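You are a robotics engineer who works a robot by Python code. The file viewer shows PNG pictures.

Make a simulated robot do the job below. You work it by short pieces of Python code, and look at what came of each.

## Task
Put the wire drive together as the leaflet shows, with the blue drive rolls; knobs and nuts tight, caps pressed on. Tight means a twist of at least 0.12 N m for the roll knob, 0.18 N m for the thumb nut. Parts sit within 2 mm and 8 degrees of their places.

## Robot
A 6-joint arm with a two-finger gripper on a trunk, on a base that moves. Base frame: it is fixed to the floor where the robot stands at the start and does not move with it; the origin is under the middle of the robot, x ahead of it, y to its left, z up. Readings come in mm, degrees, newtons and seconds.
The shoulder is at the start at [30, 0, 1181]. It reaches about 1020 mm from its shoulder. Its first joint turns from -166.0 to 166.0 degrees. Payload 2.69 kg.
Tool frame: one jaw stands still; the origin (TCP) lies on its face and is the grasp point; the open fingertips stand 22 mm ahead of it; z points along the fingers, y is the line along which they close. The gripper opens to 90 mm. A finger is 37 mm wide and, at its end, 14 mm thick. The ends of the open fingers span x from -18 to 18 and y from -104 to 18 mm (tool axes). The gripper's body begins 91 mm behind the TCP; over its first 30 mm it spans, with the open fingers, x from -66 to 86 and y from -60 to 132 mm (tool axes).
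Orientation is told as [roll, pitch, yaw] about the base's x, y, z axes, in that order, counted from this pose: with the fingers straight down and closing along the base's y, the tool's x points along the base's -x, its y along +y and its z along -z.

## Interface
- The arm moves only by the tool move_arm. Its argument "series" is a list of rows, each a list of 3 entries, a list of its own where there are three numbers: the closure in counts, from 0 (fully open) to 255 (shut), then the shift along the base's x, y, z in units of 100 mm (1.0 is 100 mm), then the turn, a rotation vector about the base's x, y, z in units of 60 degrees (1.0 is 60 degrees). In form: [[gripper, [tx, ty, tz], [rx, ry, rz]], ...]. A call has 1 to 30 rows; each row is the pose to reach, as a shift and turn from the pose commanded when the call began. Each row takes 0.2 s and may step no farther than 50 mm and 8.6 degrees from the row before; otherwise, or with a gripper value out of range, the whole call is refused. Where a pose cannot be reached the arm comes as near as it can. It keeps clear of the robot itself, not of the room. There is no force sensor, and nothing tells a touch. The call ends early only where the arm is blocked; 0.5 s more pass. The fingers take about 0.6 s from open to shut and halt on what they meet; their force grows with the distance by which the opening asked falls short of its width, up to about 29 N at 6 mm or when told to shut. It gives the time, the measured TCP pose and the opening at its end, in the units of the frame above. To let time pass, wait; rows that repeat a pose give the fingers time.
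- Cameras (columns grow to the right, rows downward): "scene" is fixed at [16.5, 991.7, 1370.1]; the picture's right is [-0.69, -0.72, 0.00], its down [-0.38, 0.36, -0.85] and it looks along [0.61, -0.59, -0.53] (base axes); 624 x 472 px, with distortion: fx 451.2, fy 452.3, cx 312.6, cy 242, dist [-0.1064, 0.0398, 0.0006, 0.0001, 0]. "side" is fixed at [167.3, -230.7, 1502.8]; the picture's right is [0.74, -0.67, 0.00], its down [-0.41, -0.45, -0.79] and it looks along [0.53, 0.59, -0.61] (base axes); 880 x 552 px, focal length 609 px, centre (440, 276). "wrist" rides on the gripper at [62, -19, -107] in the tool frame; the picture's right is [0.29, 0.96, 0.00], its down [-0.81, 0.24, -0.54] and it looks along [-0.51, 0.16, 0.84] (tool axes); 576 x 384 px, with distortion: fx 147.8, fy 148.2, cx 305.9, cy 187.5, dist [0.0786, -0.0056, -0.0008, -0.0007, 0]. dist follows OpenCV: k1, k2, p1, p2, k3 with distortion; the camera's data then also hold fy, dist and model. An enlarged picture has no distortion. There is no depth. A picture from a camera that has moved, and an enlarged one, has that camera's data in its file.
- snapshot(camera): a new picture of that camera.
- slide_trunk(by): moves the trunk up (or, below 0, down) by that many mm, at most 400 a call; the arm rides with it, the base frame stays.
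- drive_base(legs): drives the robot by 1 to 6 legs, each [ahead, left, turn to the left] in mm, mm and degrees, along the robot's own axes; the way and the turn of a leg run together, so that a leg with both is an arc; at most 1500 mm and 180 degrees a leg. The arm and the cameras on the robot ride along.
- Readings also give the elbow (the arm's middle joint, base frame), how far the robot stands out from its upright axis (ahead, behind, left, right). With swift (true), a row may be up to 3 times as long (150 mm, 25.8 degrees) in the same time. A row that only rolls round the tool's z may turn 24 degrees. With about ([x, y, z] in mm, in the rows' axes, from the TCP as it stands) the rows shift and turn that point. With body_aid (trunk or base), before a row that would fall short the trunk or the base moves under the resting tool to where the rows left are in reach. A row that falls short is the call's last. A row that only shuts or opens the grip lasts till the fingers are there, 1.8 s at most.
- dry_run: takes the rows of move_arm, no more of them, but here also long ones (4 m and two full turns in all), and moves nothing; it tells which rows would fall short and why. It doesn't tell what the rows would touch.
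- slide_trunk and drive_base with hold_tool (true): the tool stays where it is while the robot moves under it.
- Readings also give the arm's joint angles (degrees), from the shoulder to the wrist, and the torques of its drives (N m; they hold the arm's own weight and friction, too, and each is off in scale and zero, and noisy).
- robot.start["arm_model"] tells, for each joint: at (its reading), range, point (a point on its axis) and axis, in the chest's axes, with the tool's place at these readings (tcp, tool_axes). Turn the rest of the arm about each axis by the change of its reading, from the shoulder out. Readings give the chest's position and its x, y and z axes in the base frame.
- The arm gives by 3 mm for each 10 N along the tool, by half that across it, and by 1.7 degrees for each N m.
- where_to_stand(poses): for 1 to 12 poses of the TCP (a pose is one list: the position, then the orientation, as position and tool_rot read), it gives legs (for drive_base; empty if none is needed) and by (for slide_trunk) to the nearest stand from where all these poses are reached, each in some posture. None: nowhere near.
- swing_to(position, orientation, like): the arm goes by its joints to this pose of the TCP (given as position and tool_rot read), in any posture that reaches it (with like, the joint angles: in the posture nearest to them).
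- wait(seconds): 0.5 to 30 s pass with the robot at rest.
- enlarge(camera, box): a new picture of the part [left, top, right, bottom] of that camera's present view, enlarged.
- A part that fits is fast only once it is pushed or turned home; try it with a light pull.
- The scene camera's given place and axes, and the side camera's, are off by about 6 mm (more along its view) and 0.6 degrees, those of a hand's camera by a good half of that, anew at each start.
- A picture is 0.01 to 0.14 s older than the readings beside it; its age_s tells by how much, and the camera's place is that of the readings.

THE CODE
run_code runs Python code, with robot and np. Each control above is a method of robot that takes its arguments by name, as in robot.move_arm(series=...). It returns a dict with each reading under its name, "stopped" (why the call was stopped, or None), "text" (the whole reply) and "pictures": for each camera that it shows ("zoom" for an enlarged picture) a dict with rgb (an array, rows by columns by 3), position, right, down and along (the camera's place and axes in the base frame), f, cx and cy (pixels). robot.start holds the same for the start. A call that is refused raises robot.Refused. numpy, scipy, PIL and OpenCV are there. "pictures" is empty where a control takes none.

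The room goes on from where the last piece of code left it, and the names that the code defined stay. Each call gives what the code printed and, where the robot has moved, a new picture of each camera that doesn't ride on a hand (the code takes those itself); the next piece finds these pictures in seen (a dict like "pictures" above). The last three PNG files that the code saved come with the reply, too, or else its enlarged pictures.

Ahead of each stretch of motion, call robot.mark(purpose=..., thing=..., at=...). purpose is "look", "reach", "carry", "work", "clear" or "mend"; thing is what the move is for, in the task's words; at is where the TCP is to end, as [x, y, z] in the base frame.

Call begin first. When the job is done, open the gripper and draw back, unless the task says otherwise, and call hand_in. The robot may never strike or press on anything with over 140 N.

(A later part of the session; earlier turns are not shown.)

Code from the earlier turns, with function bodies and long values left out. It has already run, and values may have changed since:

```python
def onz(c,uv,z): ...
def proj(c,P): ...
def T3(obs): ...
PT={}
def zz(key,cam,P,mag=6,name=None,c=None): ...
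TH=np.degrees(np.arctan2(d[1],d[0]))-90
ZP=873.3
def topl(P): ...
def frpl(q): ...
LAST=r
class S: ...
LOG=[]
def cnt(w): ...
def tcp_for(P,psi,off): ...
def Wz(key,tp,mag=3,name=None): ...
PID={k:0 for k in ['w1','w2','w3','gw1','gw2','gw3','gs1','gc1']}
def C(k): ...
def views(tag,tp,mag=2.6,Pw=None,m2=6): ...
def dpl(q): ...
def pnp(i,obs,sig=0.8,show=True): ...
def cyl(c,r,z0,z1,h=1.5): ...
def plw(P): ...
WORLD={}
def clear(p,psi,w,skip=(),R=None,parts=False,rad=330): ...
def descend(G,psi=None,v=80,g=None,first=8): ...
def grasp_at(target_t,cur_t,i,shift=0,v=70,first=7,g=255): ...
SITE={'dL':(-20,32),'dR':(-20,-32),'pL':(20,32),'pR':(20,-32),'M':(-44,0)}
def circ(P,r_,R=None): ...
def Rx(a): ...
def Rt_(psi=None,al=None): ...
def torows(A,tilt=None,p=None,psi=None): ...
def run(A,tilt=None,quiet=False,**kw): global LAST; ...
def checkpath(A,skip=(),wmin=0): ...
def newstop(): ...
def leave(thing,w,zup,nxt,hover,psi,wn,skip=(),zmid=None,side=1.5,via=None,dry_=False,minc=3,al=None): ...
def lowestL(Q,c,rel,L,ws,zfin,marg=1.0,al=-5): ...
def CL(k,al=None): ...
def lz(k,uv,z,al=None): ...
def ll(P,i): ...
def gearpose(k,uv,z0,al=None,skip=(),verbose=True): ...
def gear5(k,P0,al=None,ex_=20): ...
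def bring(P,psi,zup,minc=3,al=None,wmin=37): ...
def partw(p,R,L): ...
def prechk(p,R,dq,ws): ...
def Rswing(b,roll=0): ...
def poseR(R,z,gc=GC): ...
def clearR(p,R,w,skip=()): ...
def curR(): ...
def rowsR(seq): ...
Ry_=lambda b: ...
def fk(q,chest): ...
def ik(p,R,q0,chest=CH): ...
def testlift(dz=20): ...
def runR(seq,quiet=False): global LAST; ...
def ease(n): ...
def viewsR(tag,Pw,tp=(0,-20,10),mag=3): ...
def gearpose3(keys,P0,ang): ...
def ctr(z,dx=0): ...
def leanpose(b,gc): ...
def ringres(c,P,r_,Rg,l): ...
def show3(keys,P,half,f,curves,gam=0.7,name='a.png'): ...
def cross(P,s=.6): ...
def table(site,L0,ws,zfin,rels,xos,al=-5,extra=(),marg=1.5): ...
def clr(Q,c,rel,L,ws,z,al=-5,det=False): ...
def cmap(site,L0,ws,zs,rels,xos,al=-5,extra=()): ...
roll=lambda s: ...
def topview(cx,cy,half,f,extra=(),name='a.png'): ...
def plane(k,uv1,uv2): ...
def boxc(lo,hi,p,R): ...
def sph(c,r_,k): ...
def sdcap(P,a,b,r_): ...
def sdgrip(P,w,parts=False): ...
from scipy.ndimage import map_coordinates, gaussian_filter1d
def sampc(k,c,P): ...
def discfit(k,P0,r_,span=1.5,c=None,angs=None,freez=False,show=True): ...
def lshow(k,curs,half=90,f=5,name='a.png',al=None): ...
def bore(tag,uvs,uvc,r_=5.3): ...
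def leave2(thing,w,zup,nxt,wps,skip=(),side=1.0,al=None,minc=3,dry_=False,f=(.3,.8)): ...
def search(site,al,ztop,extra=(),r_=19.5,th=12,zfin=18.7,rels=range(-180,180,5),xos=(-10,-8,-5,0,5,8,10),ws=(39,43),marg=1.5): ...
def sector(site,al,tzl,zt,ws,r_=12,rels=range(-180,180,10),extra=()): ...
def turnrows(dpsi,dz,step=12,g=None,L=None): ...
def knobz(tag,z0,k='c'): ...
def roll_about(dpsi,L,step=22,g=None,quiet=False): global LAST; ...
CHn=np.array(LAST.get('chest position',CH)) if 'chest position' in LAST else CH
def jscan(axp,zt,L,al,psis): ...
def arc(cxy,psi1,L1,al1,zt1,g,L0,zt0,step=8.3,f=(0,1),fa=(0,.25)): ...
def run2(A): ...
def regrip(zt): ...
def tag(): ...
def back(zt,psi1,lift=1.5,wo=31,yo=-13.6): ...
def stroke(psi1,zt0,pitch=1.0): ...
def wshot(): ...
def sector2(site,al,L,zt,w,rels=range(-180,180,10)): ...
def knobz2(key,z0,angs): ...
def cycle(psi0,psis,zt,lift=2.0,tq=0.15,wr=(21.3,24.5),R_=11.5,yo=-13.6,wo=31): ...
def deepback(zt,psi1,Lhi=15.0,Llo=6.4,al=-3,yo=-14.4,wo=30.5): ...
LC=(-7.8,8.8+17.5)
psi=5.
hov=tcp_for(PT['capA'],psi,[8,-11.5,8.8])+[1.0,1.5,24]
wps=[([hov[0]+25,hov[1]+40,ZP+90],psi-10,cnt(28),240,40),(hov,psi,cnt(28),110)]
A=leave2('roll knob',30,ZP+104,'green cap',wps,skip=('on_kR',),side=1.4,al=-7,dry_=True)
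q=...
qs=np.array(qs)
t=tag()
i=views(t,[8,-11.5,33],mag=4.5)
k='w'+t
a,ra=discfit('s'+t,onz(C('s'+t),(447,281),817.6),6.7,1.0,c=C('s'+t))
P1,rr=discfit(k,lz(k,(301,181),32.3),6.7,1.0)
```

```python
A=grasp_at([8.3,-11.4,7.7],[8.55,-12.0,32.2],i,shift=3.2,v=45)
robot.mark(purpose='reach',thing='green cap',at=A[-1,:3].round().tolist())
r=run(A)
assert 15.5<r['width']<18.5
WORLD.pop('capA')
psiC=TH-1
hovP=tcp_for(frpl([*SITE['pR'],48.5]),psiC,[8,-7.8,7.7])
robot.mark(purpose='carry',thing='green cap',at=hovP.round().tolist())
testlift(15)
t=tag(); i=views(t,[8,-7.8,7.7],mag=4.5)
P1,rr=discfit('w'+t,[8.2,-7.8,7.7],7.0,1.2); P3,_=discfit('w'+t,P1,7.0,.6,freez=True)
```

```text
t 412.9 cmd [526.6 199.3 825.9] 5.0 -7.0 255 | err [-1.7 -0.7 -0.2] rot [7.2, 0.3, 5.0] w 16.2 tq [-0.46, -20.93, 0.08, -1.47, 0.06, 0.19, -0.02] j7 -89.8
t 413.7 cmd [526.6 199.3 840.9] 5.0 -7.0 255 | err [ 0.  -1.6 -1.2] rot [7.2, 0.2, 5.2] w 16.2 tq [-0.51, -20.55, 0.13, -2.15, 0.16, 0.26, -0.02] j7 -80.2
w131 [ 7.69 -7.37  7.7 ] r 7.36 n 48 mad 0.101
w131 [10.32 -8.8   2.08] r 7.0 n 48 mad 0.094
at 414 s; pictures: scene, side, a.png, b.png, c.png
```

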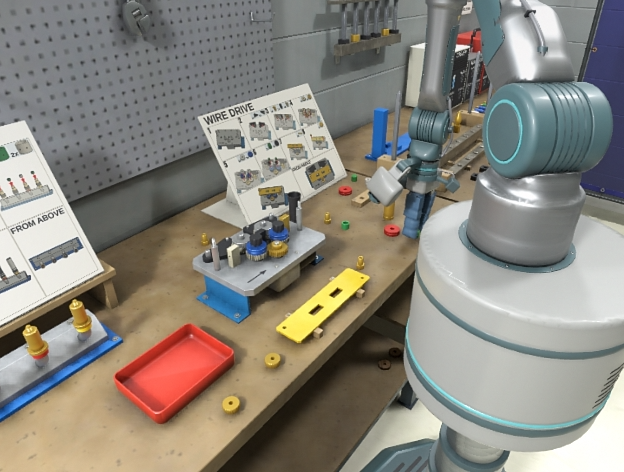

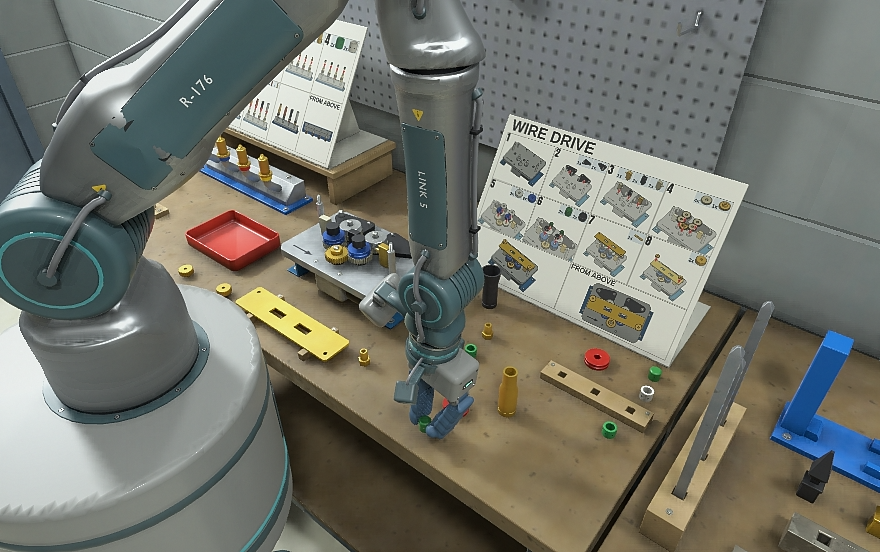

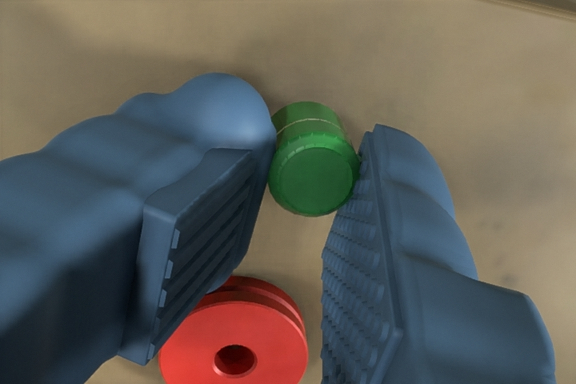

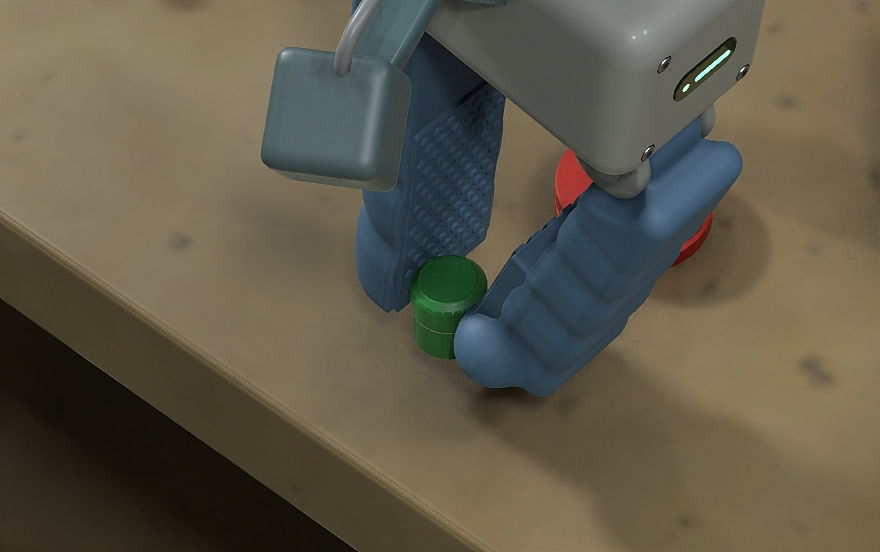

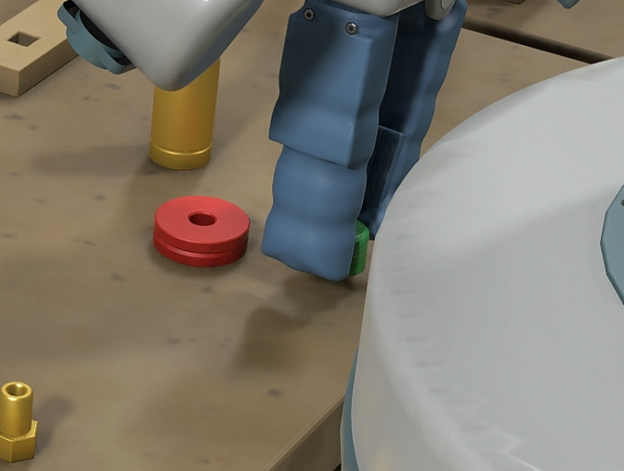

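```python
GL=np.array([7.8,-7.5,7.5]); GB=GL+[0,0,17.5]
hovP=tcp_for(frpl([*SITE['pR'],43.5]),psiC,GB)+[1.0,1.0,0]
r=bring(hovP,psiC,ZP+104,wmin=17.7)
t=tag(); i=views(t,GL,mag=2.6)
Wz('w'+t+'z',GL+[0,0,6],6); PID['w'+t+'z']=i
```

```text
path 14 rows [(9.0, 'armR', 0, [688.0, 518.0, 944.0, 8.0]), (71.5, 'noz', 0, [527.0, 199.0, 846.0, 5.0])]
t 417.5 cmd [688.3 518.3 943.5] 8.2 -7.0 255 | err [-0.1 -0.6 -0. ] rot [7.2, 0.3, 7.9] w 16.2 tq [0.02, -22.26, 0.11, -6.67, 0.23, -0.1, -0.05] j7 -6.7
at 417 s; pictures: scene, side, a.png, b.png, c.png
```

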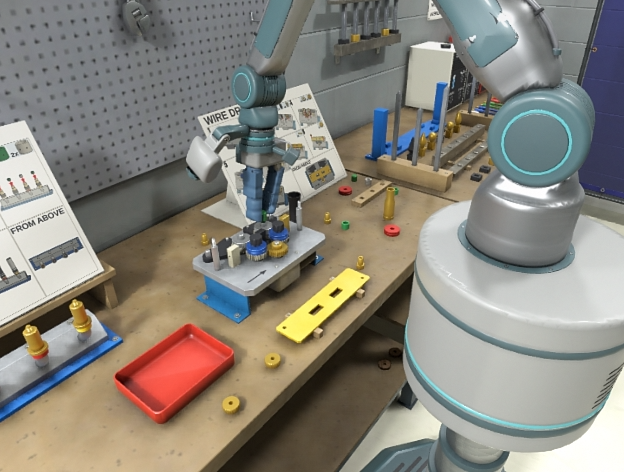

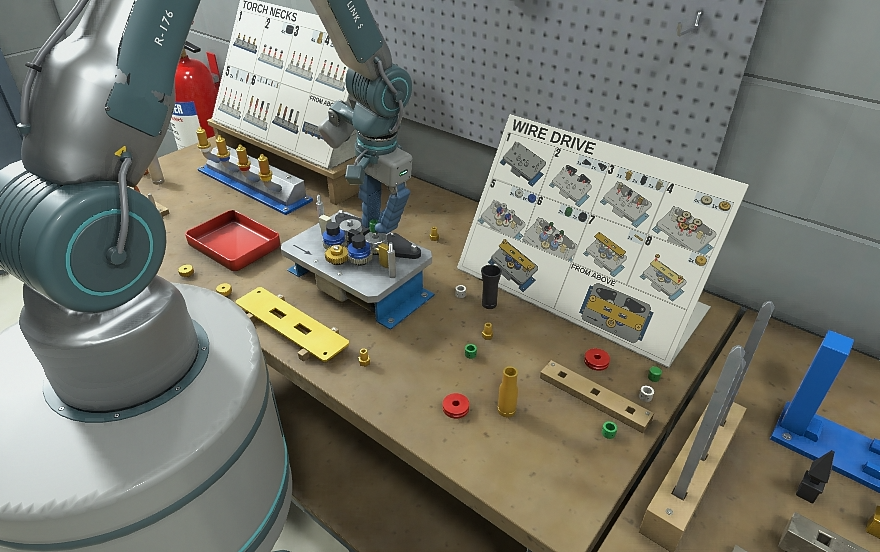

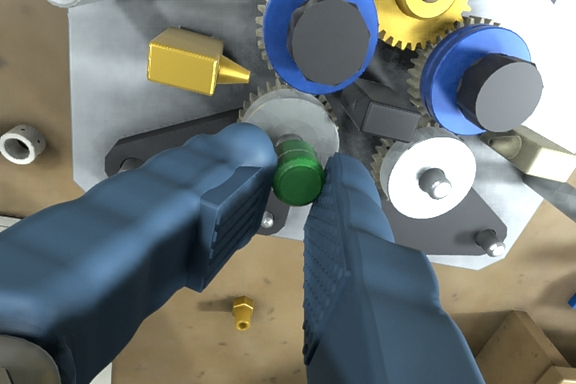

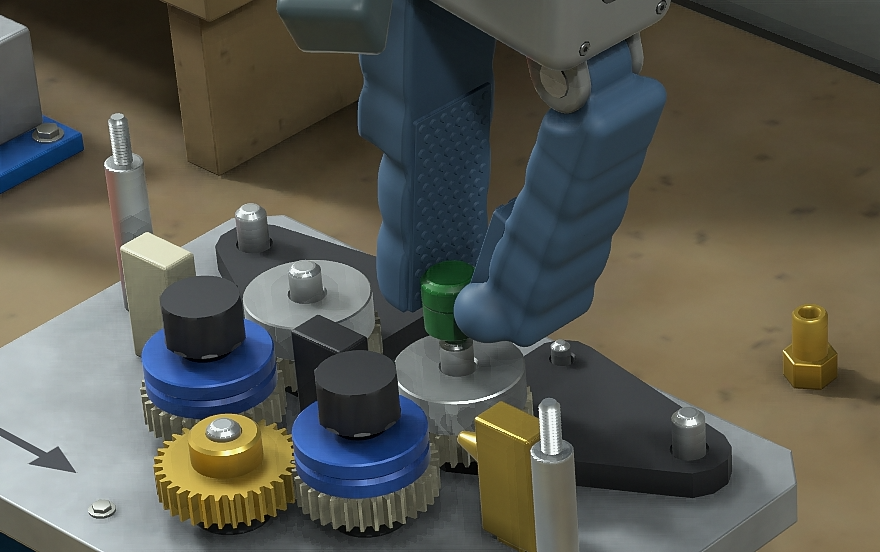

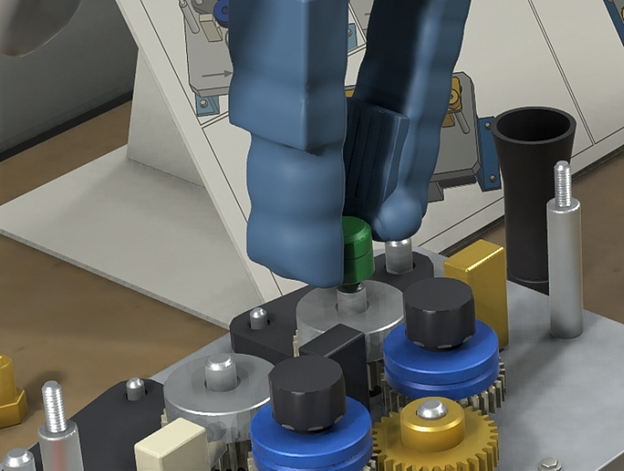

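```python
k='w'+t
p,R=pnp(i,[(k,'pinL',(440,188)),(k,'bigL',(496,249)),(k,'smR',(268,222)),('s'+t,'A',(411,310)),('s'+t,'C',(414,123))])
Pg=partw(p,R,GL); print(topl(Pg))
def capcur(Pg,n=np.array([0,0,1.]),col=(255,0,0)):
    n=n/np.linalg.norm(n); a=np.cross([0,1,0],n);a/=np.linalg.norm(a); Rr=np.c_[a,np.cross(n,a),n]
    return [(circ(Pg,7,Rr),col),(circ(Pg-2*n,9,Rr),col),(circ(Pg-17.5*n,9,Rr),(255,255,0))]
cur=capcur(Pg)+[(circ(frpl([20.1,-31.8,30.7]),5),(0,255,255)),(circ(frpl([20.1,-31.8,38.3]),5),(0,255,255))]
show3([k+'z','s'+t,'c'+t],Pg-[0,0,10],[110,66,55],[2.7,4.5,5.4],cur,gam=.6,name='a.png')
```

```text
pose-cmd [0.12 0.4  0.98] [ 7.17  1.27 -0.21] res [ 1.7  0.5  0.5  0.8 -2.2  0.3 -1.2  0.2  1.4 -0.9]
[ 21.27689366 -30.73146972  61.98122326]
at 417 s; pictures: a.png
```

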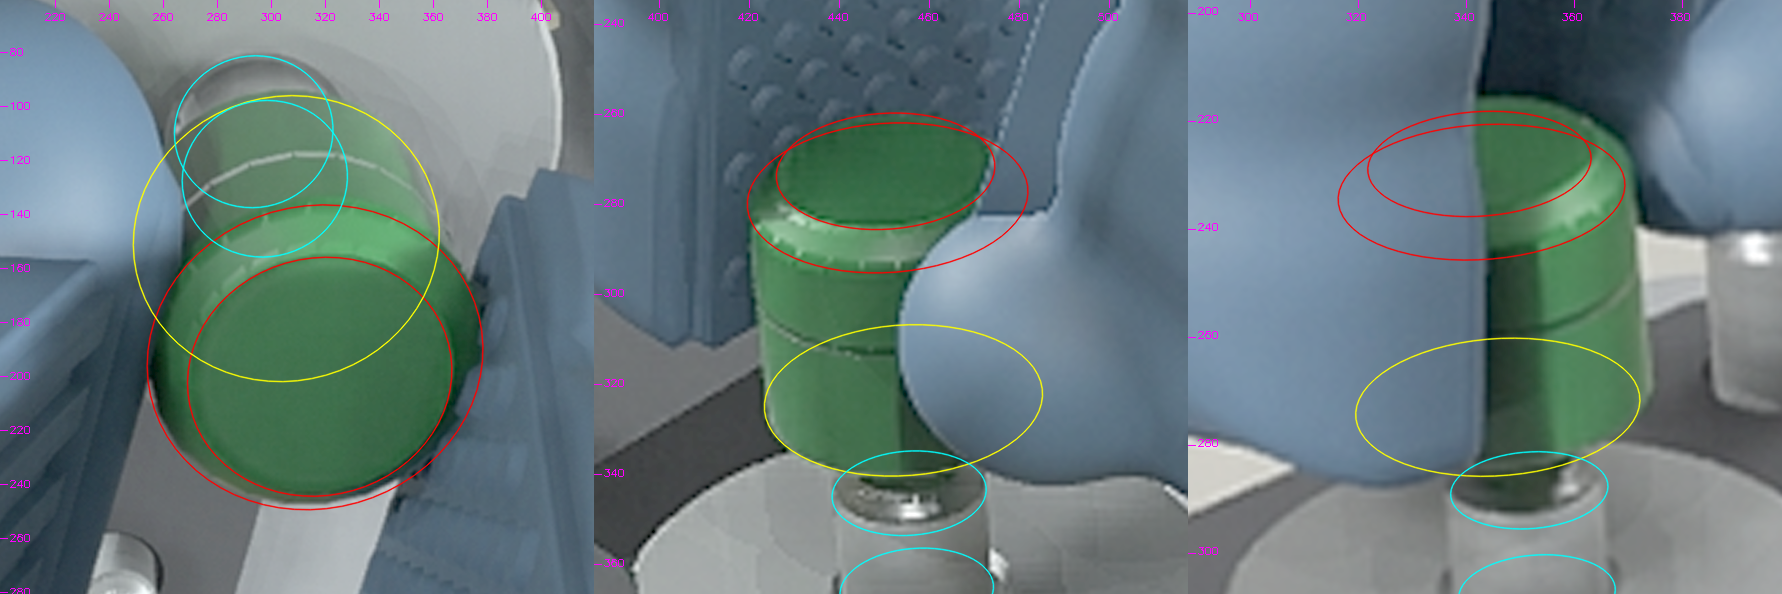

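```python
GL=np.array([8.4,-8.0,6.8])
prechk(p,R,[-0.5,-0.5,-14.2],[17.7,23])
G=S.p+dpl([-0.45,-0.45,-10.5])
robot.mark(purpose='carry',thing='green cap',at=np.round(G).tolist())
r=run(descend(G,v=18,first=1.5))
KAX=frpl([20.35,-31.9,0]); KR=7.0
t=tag(); i=views(t,GL)
def capshow(t,z):
    Pg=np.r_[frpl([*CAX,0])[:2],ZP+z]
    show3(['s'+t,'c'+t],Pg-[0,0,10],[66,55],[5,6],capcur(Pg),gam=.6,name='a.png')
CAX=(20.1,-31.8); capshow(t,52.2)
```

```text
[(17.7, (2.8, 'on_rpR', 0)), (23, (2.8, 'on_rpR', 0))]
t 418.5 cmd [687.9 517.8 933. ] 8.2 -7.0 255 | err [-0.  -1.1 -1.8] rot [7.1, 0.4, 8.1] w 16.2 tq [-0.19, -23.17, 0.28, -6.41, -0.04, 0.03, 0.0] j7 -7.7
at 419 s; pictures: scene, side, b.png, c.png, a.png
```

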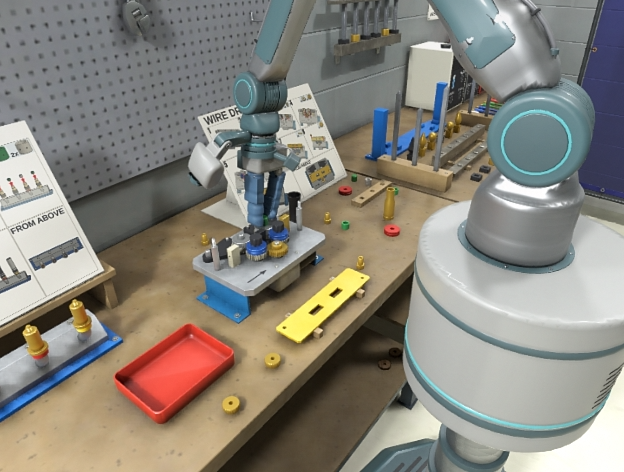

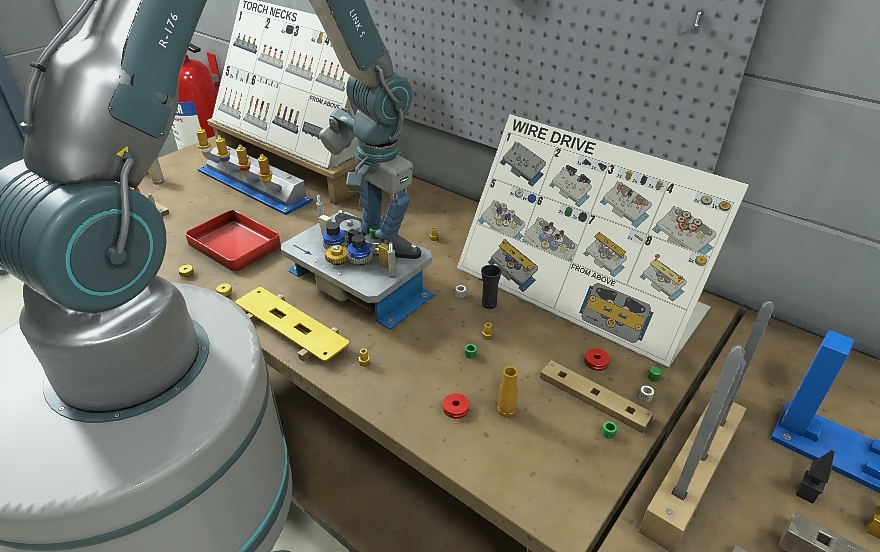

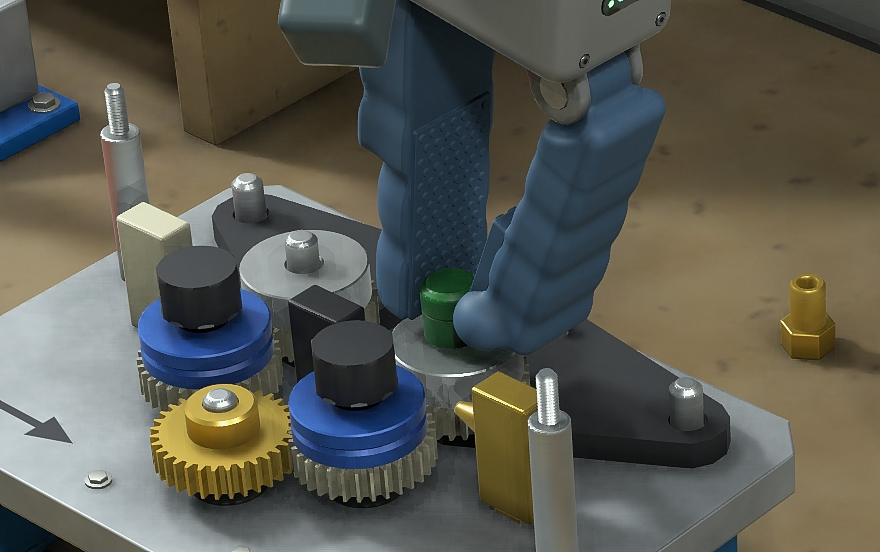

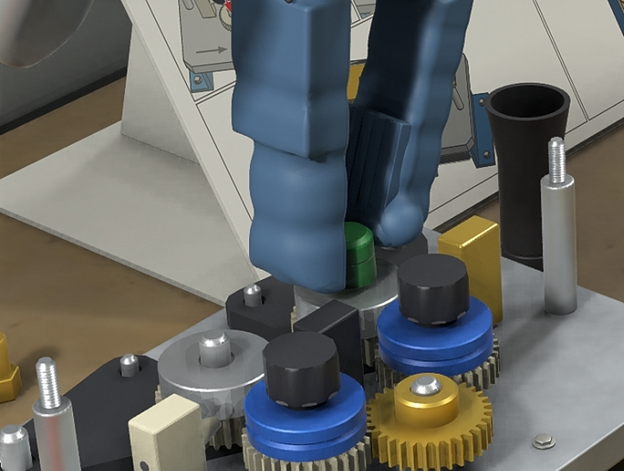

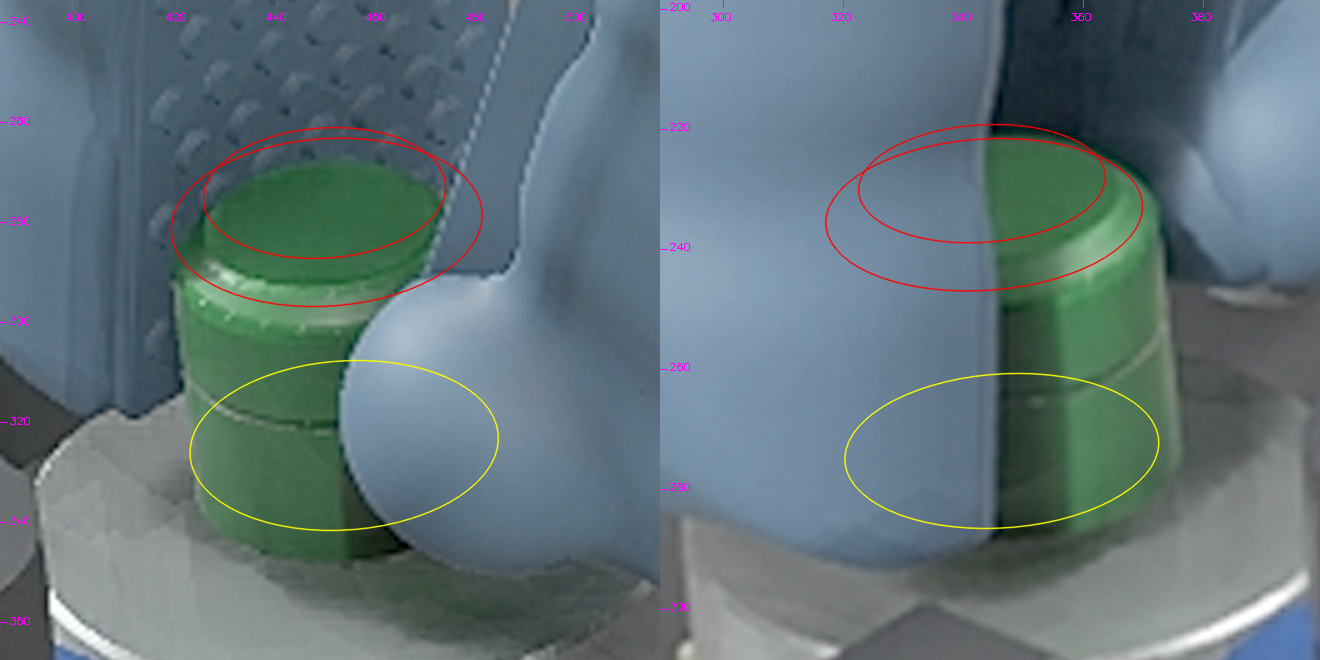

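```python
G=S.p+dpl([0.5,0.3,-8.5])
robot.mark(purpose='work',thing='green cap',at=np.round(G+[0,0,6]).tolist())
r=run(descend(G,v=12,first=1.0))
t=tag(); i=views(t,GL+[0,0,-5]); capshow(t,49.0)
P1,rr=discfit('w'+t,GL,7.0,1.2)
```

```text
t 419.5 cmd [688.4 518.1 924.5] 8.2 -7.0 255 | err [-1.4 -1.9  7.4] rot [7.1, 0.4, 8.0] w 16.2 tq [0.79, -13.65, 0.01, -3.86, -0.42, -0.75, -0.03] j7 -7.6
w134 [ 7.94 -7.46  6.8 ] r 7.38 n 48 mad 0.146
at 420 s; pictures: scene, side, b.png, c.png, a.png
```

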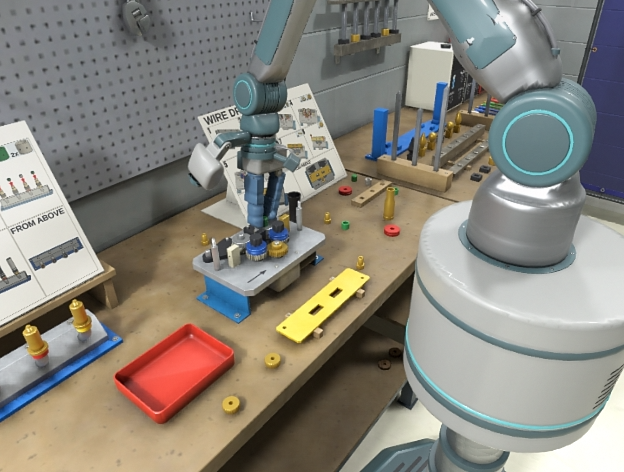

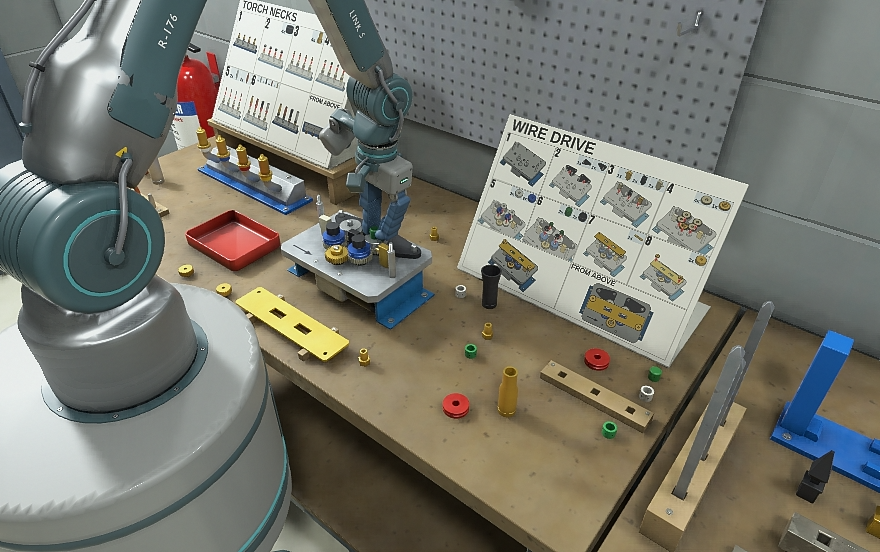

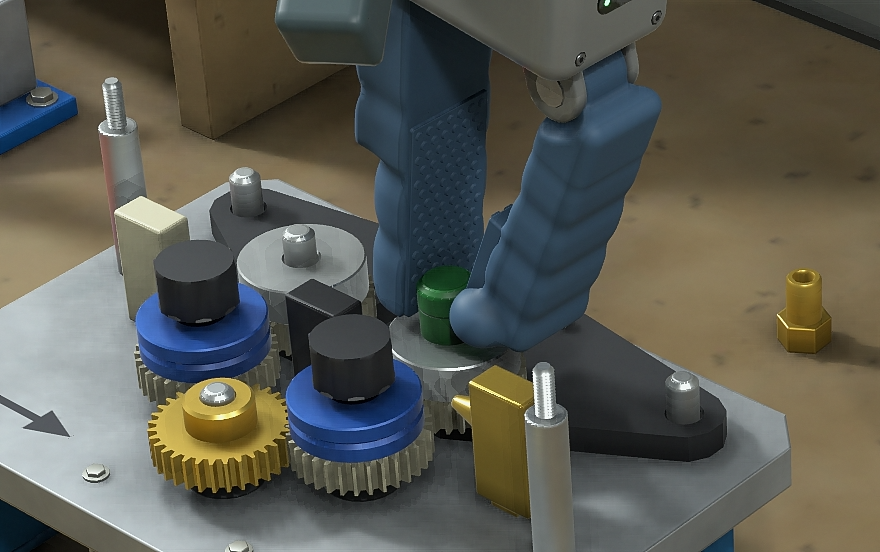

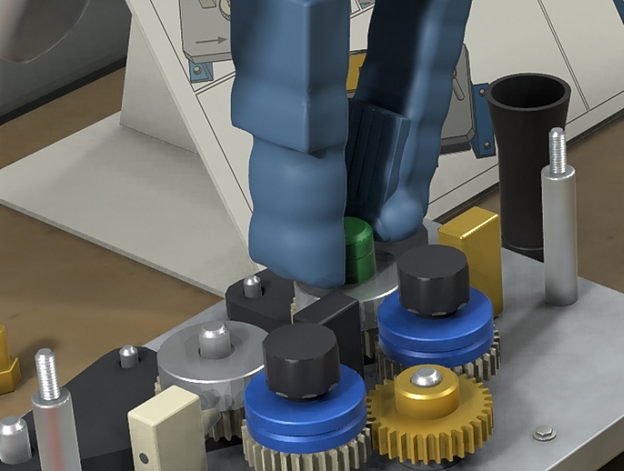

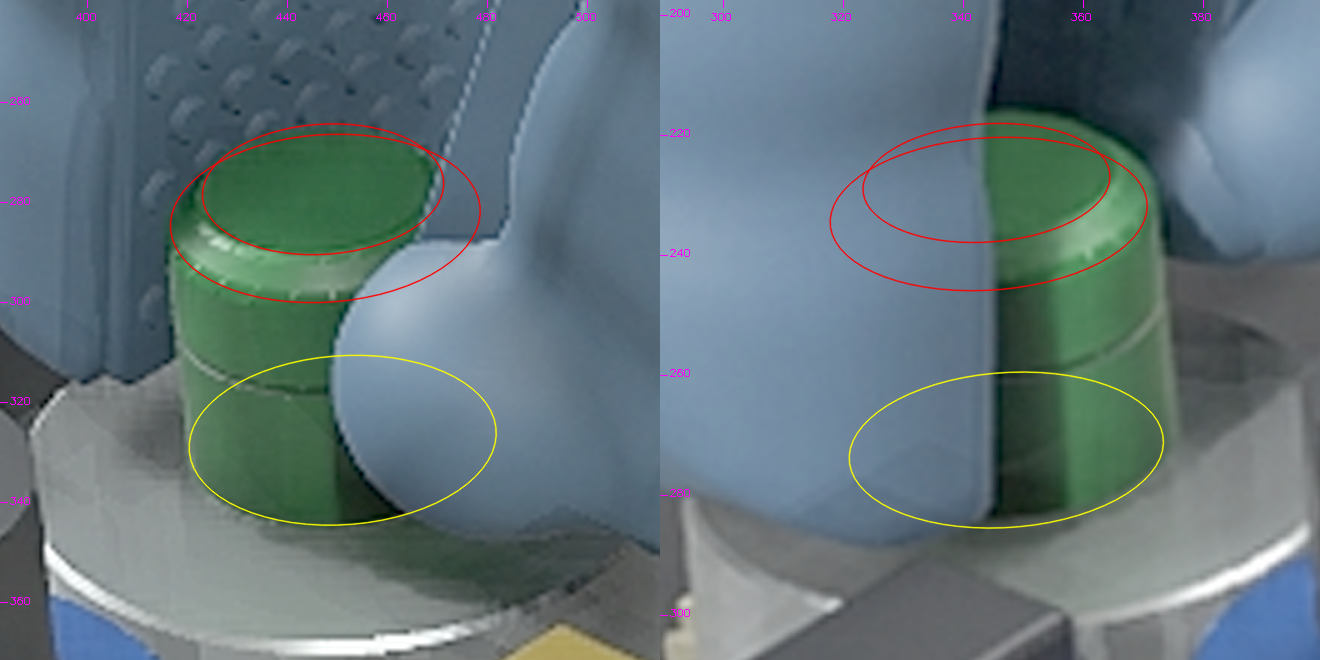

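```python
def ringz(key,axis,z0,r_,angs,span=1.0,fixr=False):
    P=np.r_[axis[:2],ZP+z0]; b,rb=discfit(key,P,r_,span,c=C(key),show=False,angs=angs)
    o,d=C(key)['position'],b-C(key)['position']; t_=((axis[:2]-o[:2])@d[:2])/(d[:2]@d[:2]); X=o+d*t_; u=d[:2]/np.linalg.norm(d[:2]); e=X[:2]-axis[:2]
    return round(X[2]-ZP,2),round(float(u[0]*e[1]-u[1]*e[0]),2),round(rb,2)
axR=frpl([20.1,-31.8,0]); full=np.arange(0,360,5)
print('pin top',ringz('sK2',axR,40,3.3,full,.8),'roll',ringz('sK2',axR,30.7,19.2,full))
print('cap top now',ringz('s'+t,axR,49,7,np.arange(30,290,5)), 'before',ringz('s133',axR,50.5,7,np.arange(30,290,5)))
print('blue roll',ringz('sK2',frpl([-20,-32,0]),30.7,19.2,np.arange(100,360,5)),'knob',ringz('sK2',frpl([-20,-32,0]),49.4,11.5,full))
# cap on the bench: heights of top, seam and foot
A0=np.array([518.66,189.78,817.6])
for k in ('cA','s130'):
    c_=C(k); u=(c_['position']-A0)*[1,1,0]; u/=np.linalg.norm(u); zs=np.arange(-3,20,.05)
    I=sampc(k,c_,np.r_[A0[:2],800]+u*9+zs[:,None]*[0,0,1]); d=np.linalg.norm(gaussian_filter1d(I,3,axis=0,order=1),axis=1)
    print(k,[(round(zs[j],2),round(d[j],1)) for j in range(1,len(zs)-1) if d[j]>d[j-1] and d[j]>=d[j+1] and d[j]>.6])
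Pg=np.r_[axR[:2],ZP+49]
cur=[(circ(np.r_[axR[:2],ZP+30.7],19.2),(0,255,255))]
show3(['sK2','s133','s'+t],Pg-[0,0,14],[85,85,85],[3.4,3.4,3.4],cur,gam=.6,name='a.png')
```

```text
pin top (np.float64(40.36), 0.03, np.float64(3.64)) roll (np.float64(30.93), -0.36, np.float64(18.97))
cap top now (np.float64(48.87), 0.69, np.float64(6.73)) before (np.float64(50.13), 0.47, np.float64(6.82))
blue roll (np.float64(30.44), 0.57, np.float64(19.42)) knob (np.float64(49.49), 0.17, np.float64(11.51))
cA [(np.float64(-2.35), np.float64(1.0)), (np.float64(-1.35), np.float64(0.8)), (np.float64(0.15), np.float64(2.4)), (np.float64(0.95), np.float64(0.9)), (np.float64(1.35), np.float64(0.6)), (np.float64(8.35), np.float64(0.7)), (np.float64(9.0), np.float64(4.4)), (np.float64(9.4), np.float64(6.4)), (np.float64(9.85), np.float64(2.8)), (np.float64(10.2), np.float64(0.9)), (np.float64(14.9), np.float64(1.0)), (np.float64(15.6), np.float64(2.2)), (np.float64(16.65), np.float64(5.4)), (np.float64(19.15), np.float64(3.9)), (np.float64(19.6), np.float64(4.8))]
s130 [(np.float64(-1.4), np.float64(0.9)), (np.float64(-0.5), np.float64(1.0)), (np.float64(0.2), np.float64(2.8)), (np.float64(3.45), np.float64(0.7)), (np.float64(7.55), np.float64(0.7)), (np.float64(9.0), np.float64(4.9)), (np.float64(9.4), np.float64(6.3)), (np.float64(9.85), np.float64(2.5)), (np.float64(10.2), np.float64(0.8)), (np.float64(14.9), np.float64(1.1)), (np.float64(16.65), np.float64(4.8)), (np.float64(19.15), np.float64(3.7)), (np.float64(19.65), np.float64(5.0))]
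at 420 s; pictures: a.png
```

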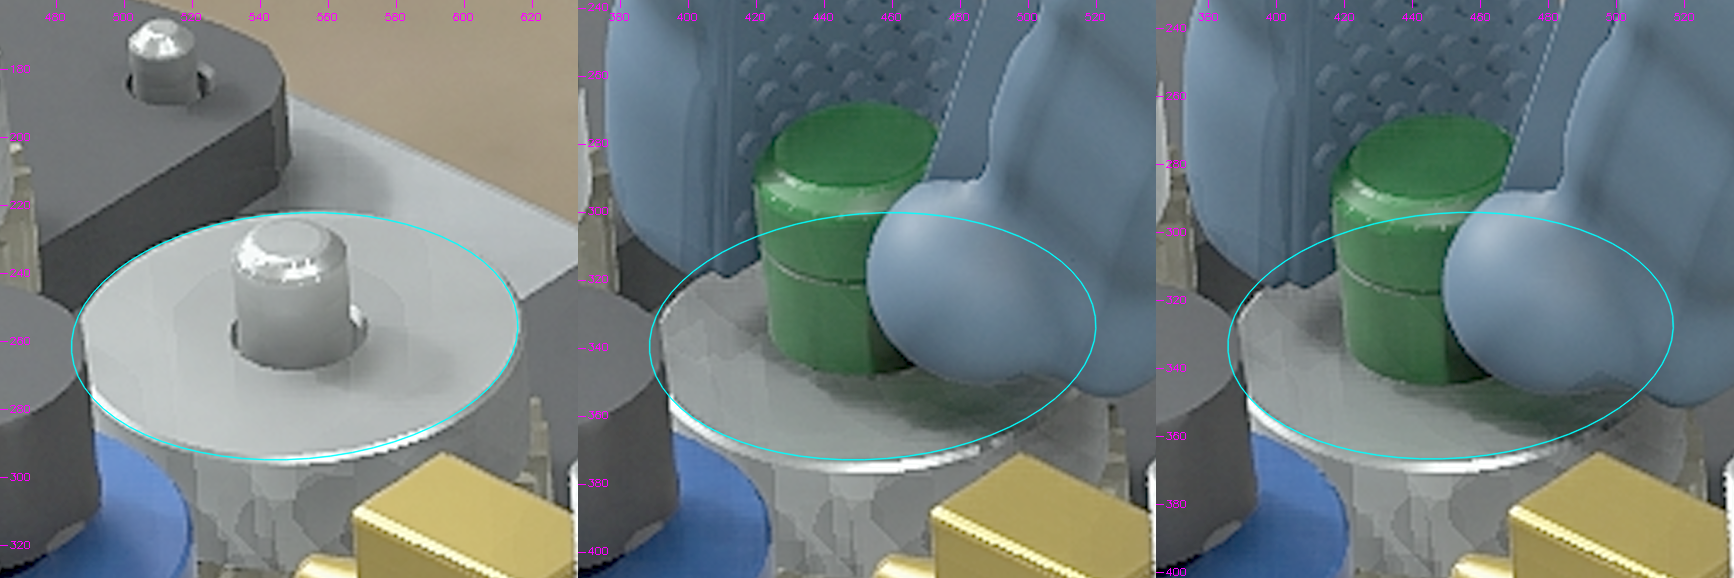

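```python
import inspect
print(CAX, LAST['position'],LAST['joint torques'])
for l in LOG[-6:]: print(np.round(l[0],1),l[3],l[5],l[6])
t=tag(); i=views(t,GL,3.0)
```

```text
(20.1, -31.8) [687.0, 516.2, 931.9] [0.79, -13.65, 0.01, -3.86, -0.42, -0.75, -0.03]
[526.5 203.2 850.4] [524.1, 201.7, 849.6] 28.0 [-0.46, -20.25, 0.06, -2.38, -0.04, 0.2, 0.02]
[526.6 199.3 825.9] [524.9, 198.6, 825.7] 16.2 [-0.46, -20.93, 0.08, -1.47, 0.06, 0.19, -0.02]
[526.6 199.3 840.9] [526.6, 197.7, 839.7] 16.2 [-0.51, -20.55, 0.13, -2.15, 0.16, 0.26, -0.02]
[688.3 518.3 943.5] [688.2, 517.7, 943.5] 16.2 [0.02, -22.26, 0.11, -6.67, 0.23, -0.1, -0.05]
[687.9 517.8 933. ] [687.9, 516.7, 931.2] 16.2 [-0.19, -23.17, 0.28, -6.41, -0.04, 0.03, 0.0]
[688.4 518.1 924.5] [687.0, 516.2, 931.9] 16.2 [0.79, -13.65, 0.01, -3.86, -0.42, -0.75, -0.03]
at 420 s; pictures: a.png, b.png, c.png
```

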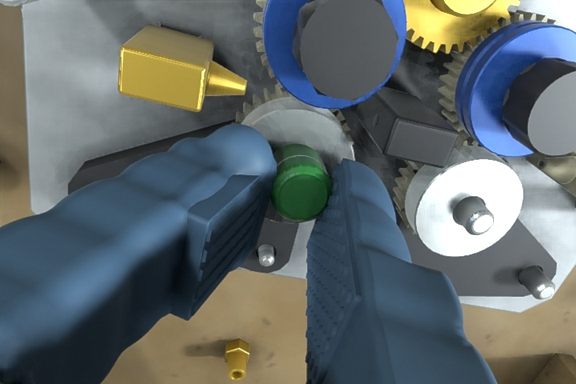

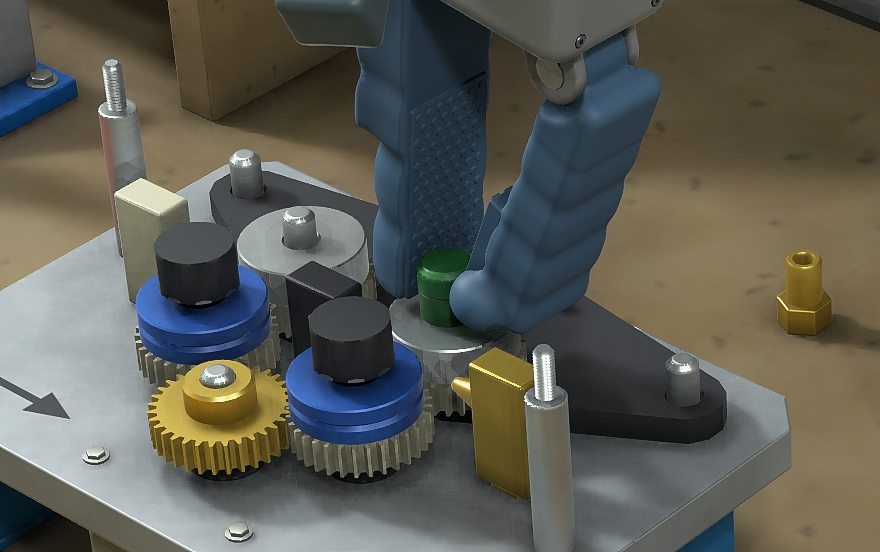

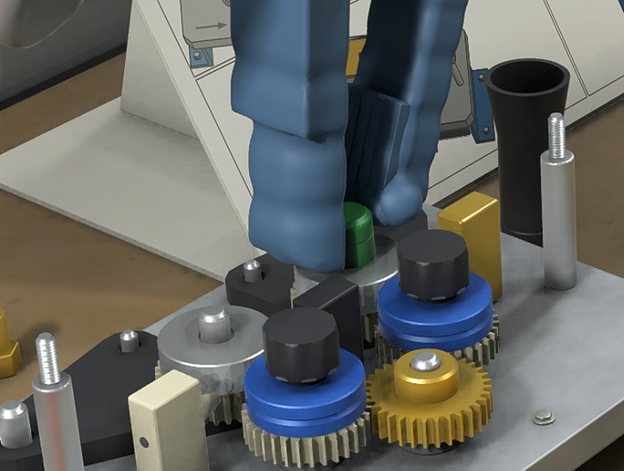

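```python
Pg=np.r_[frpl([*CAX,0])[:2],ZP+48.9]
show3(['s'+t,'c'+t],Pg-[0,0,10],[50,45],[8,8],[],gam=.6,name='a.png')
show3(['s'+t,'c'+t],Pg-[0,0,10],[50,45],[8,8],capcur(Pg),gam=.6,name='b.png')
```

```text
at 420 s; pictures: a.png, b.png
```

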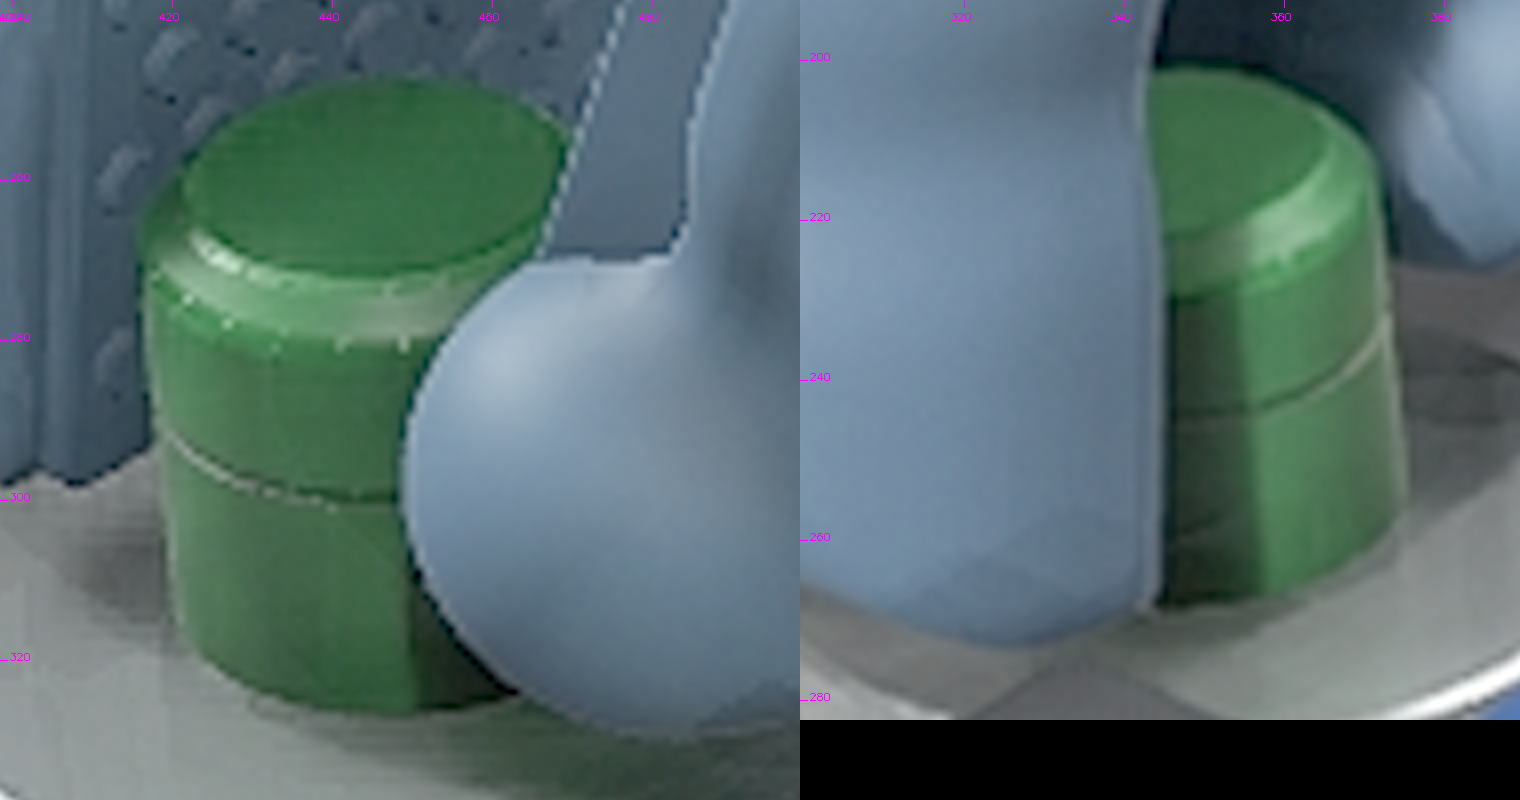

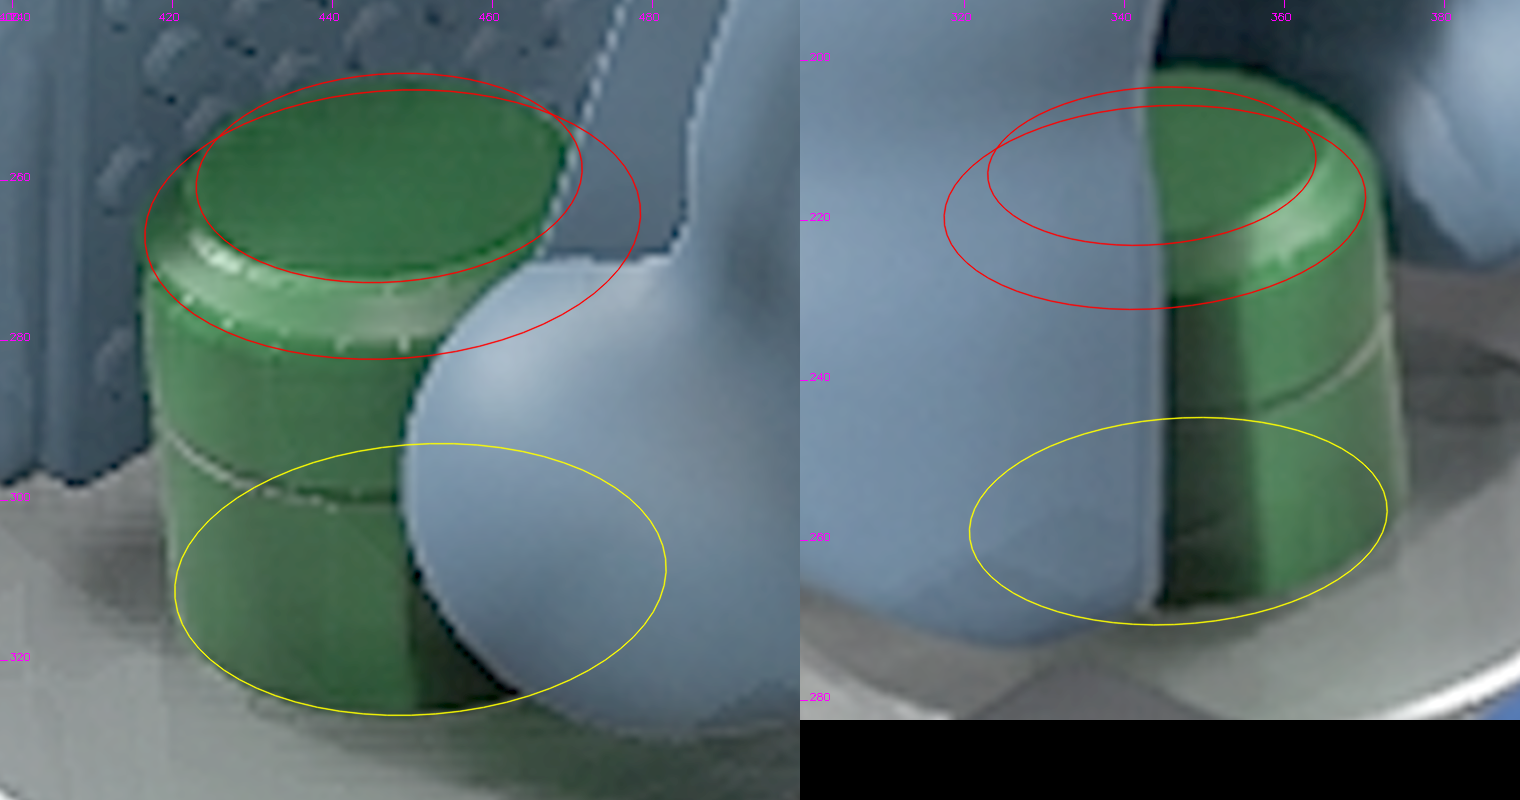

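```python
Pg0=Pg.copy()
cs,cc=C('s'+t),C('c'+t)
us=proj(cs,Pg0)[0]+np.array([-12,-1])/8; uc=proj(cc,Pg0)[0]+np.array([16,-17])/8
H,e=T3({'s'+t:us,'c'+t:uc}); print(topl(H),e)
show3(['s'+t,'c'+t],Pg-[0,0,10],[50,45],[8,8],capcur(H),gam=.6,name='b.png')
```

```text
[ 19.2811359  -32.13733361  49.68490444] [np.float64(0.17383257024932836), np.float64(0.1738325702494162)]
at 420 s; pictures: b.png
```

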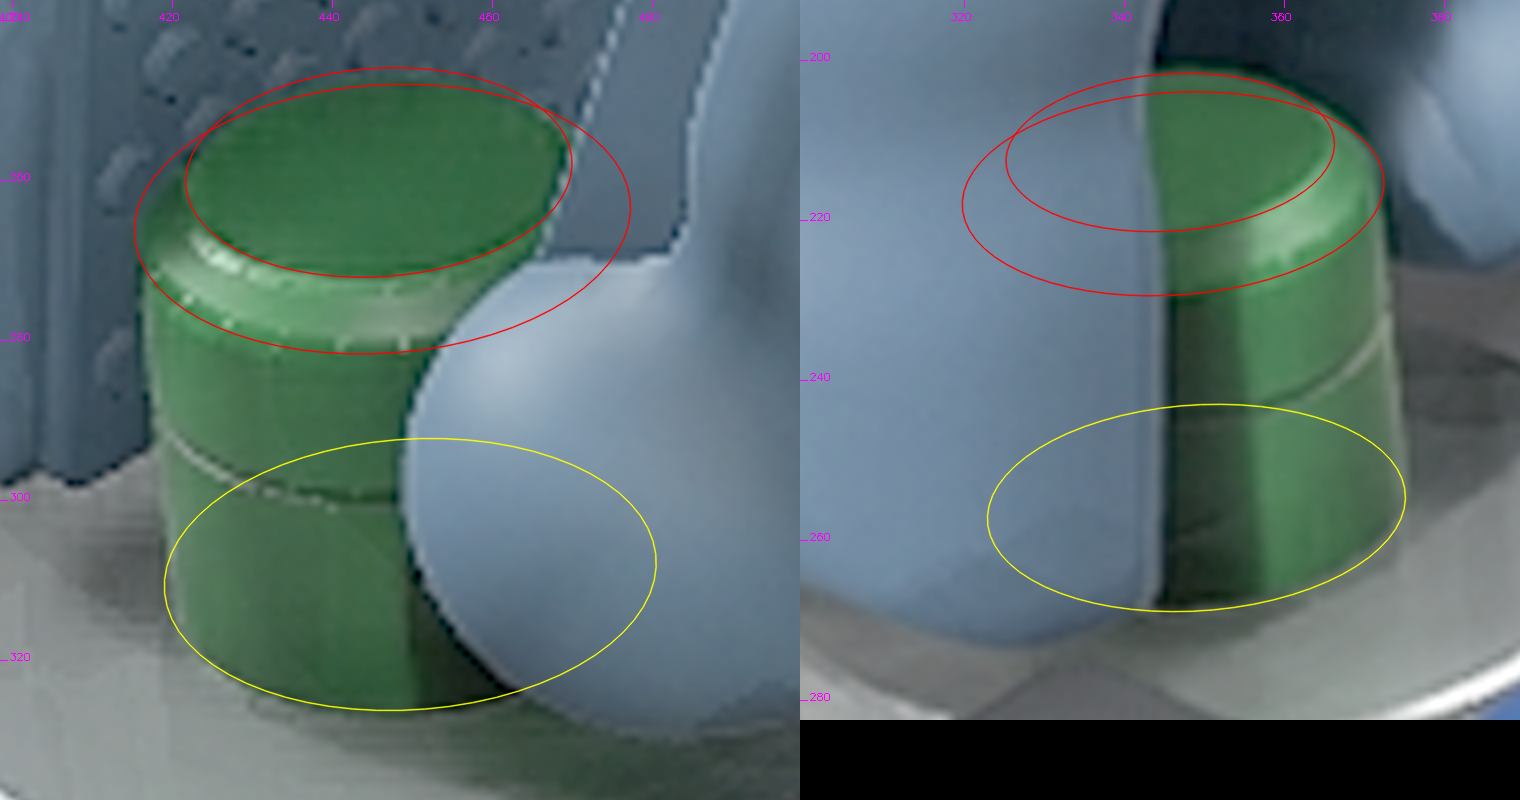

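```python
G=S.p+[0.8,0.3,-4.0]
robot.mark(purpose='work',thing='green cap',at=np.round(G).tolist())
r=run([np.r_[S.p+(G-S.p)*u,S.psi,255] for u in (.5,1)])
t=tag(); i=views(t,GL,3.0)
show3(['s'+t,'c'+t],Pg-[0,0,10],[50,45],[8,8],capcur(H),gam=.6,name='b.png')
```

```text
t 420.1 cmd [689.2 518.4 920.5] 8.2 -7.0 255 | err [-2.  -2.5 11. ] rot [7.0, 0.5, 7.8] w 16.2 tq [1.06, -9.27, 0.13, -2.45, -0.63, -1.22, -0.09] j7 -6.9
at 420 s; pictures: scene, side, a.png, c.png, b.png
```

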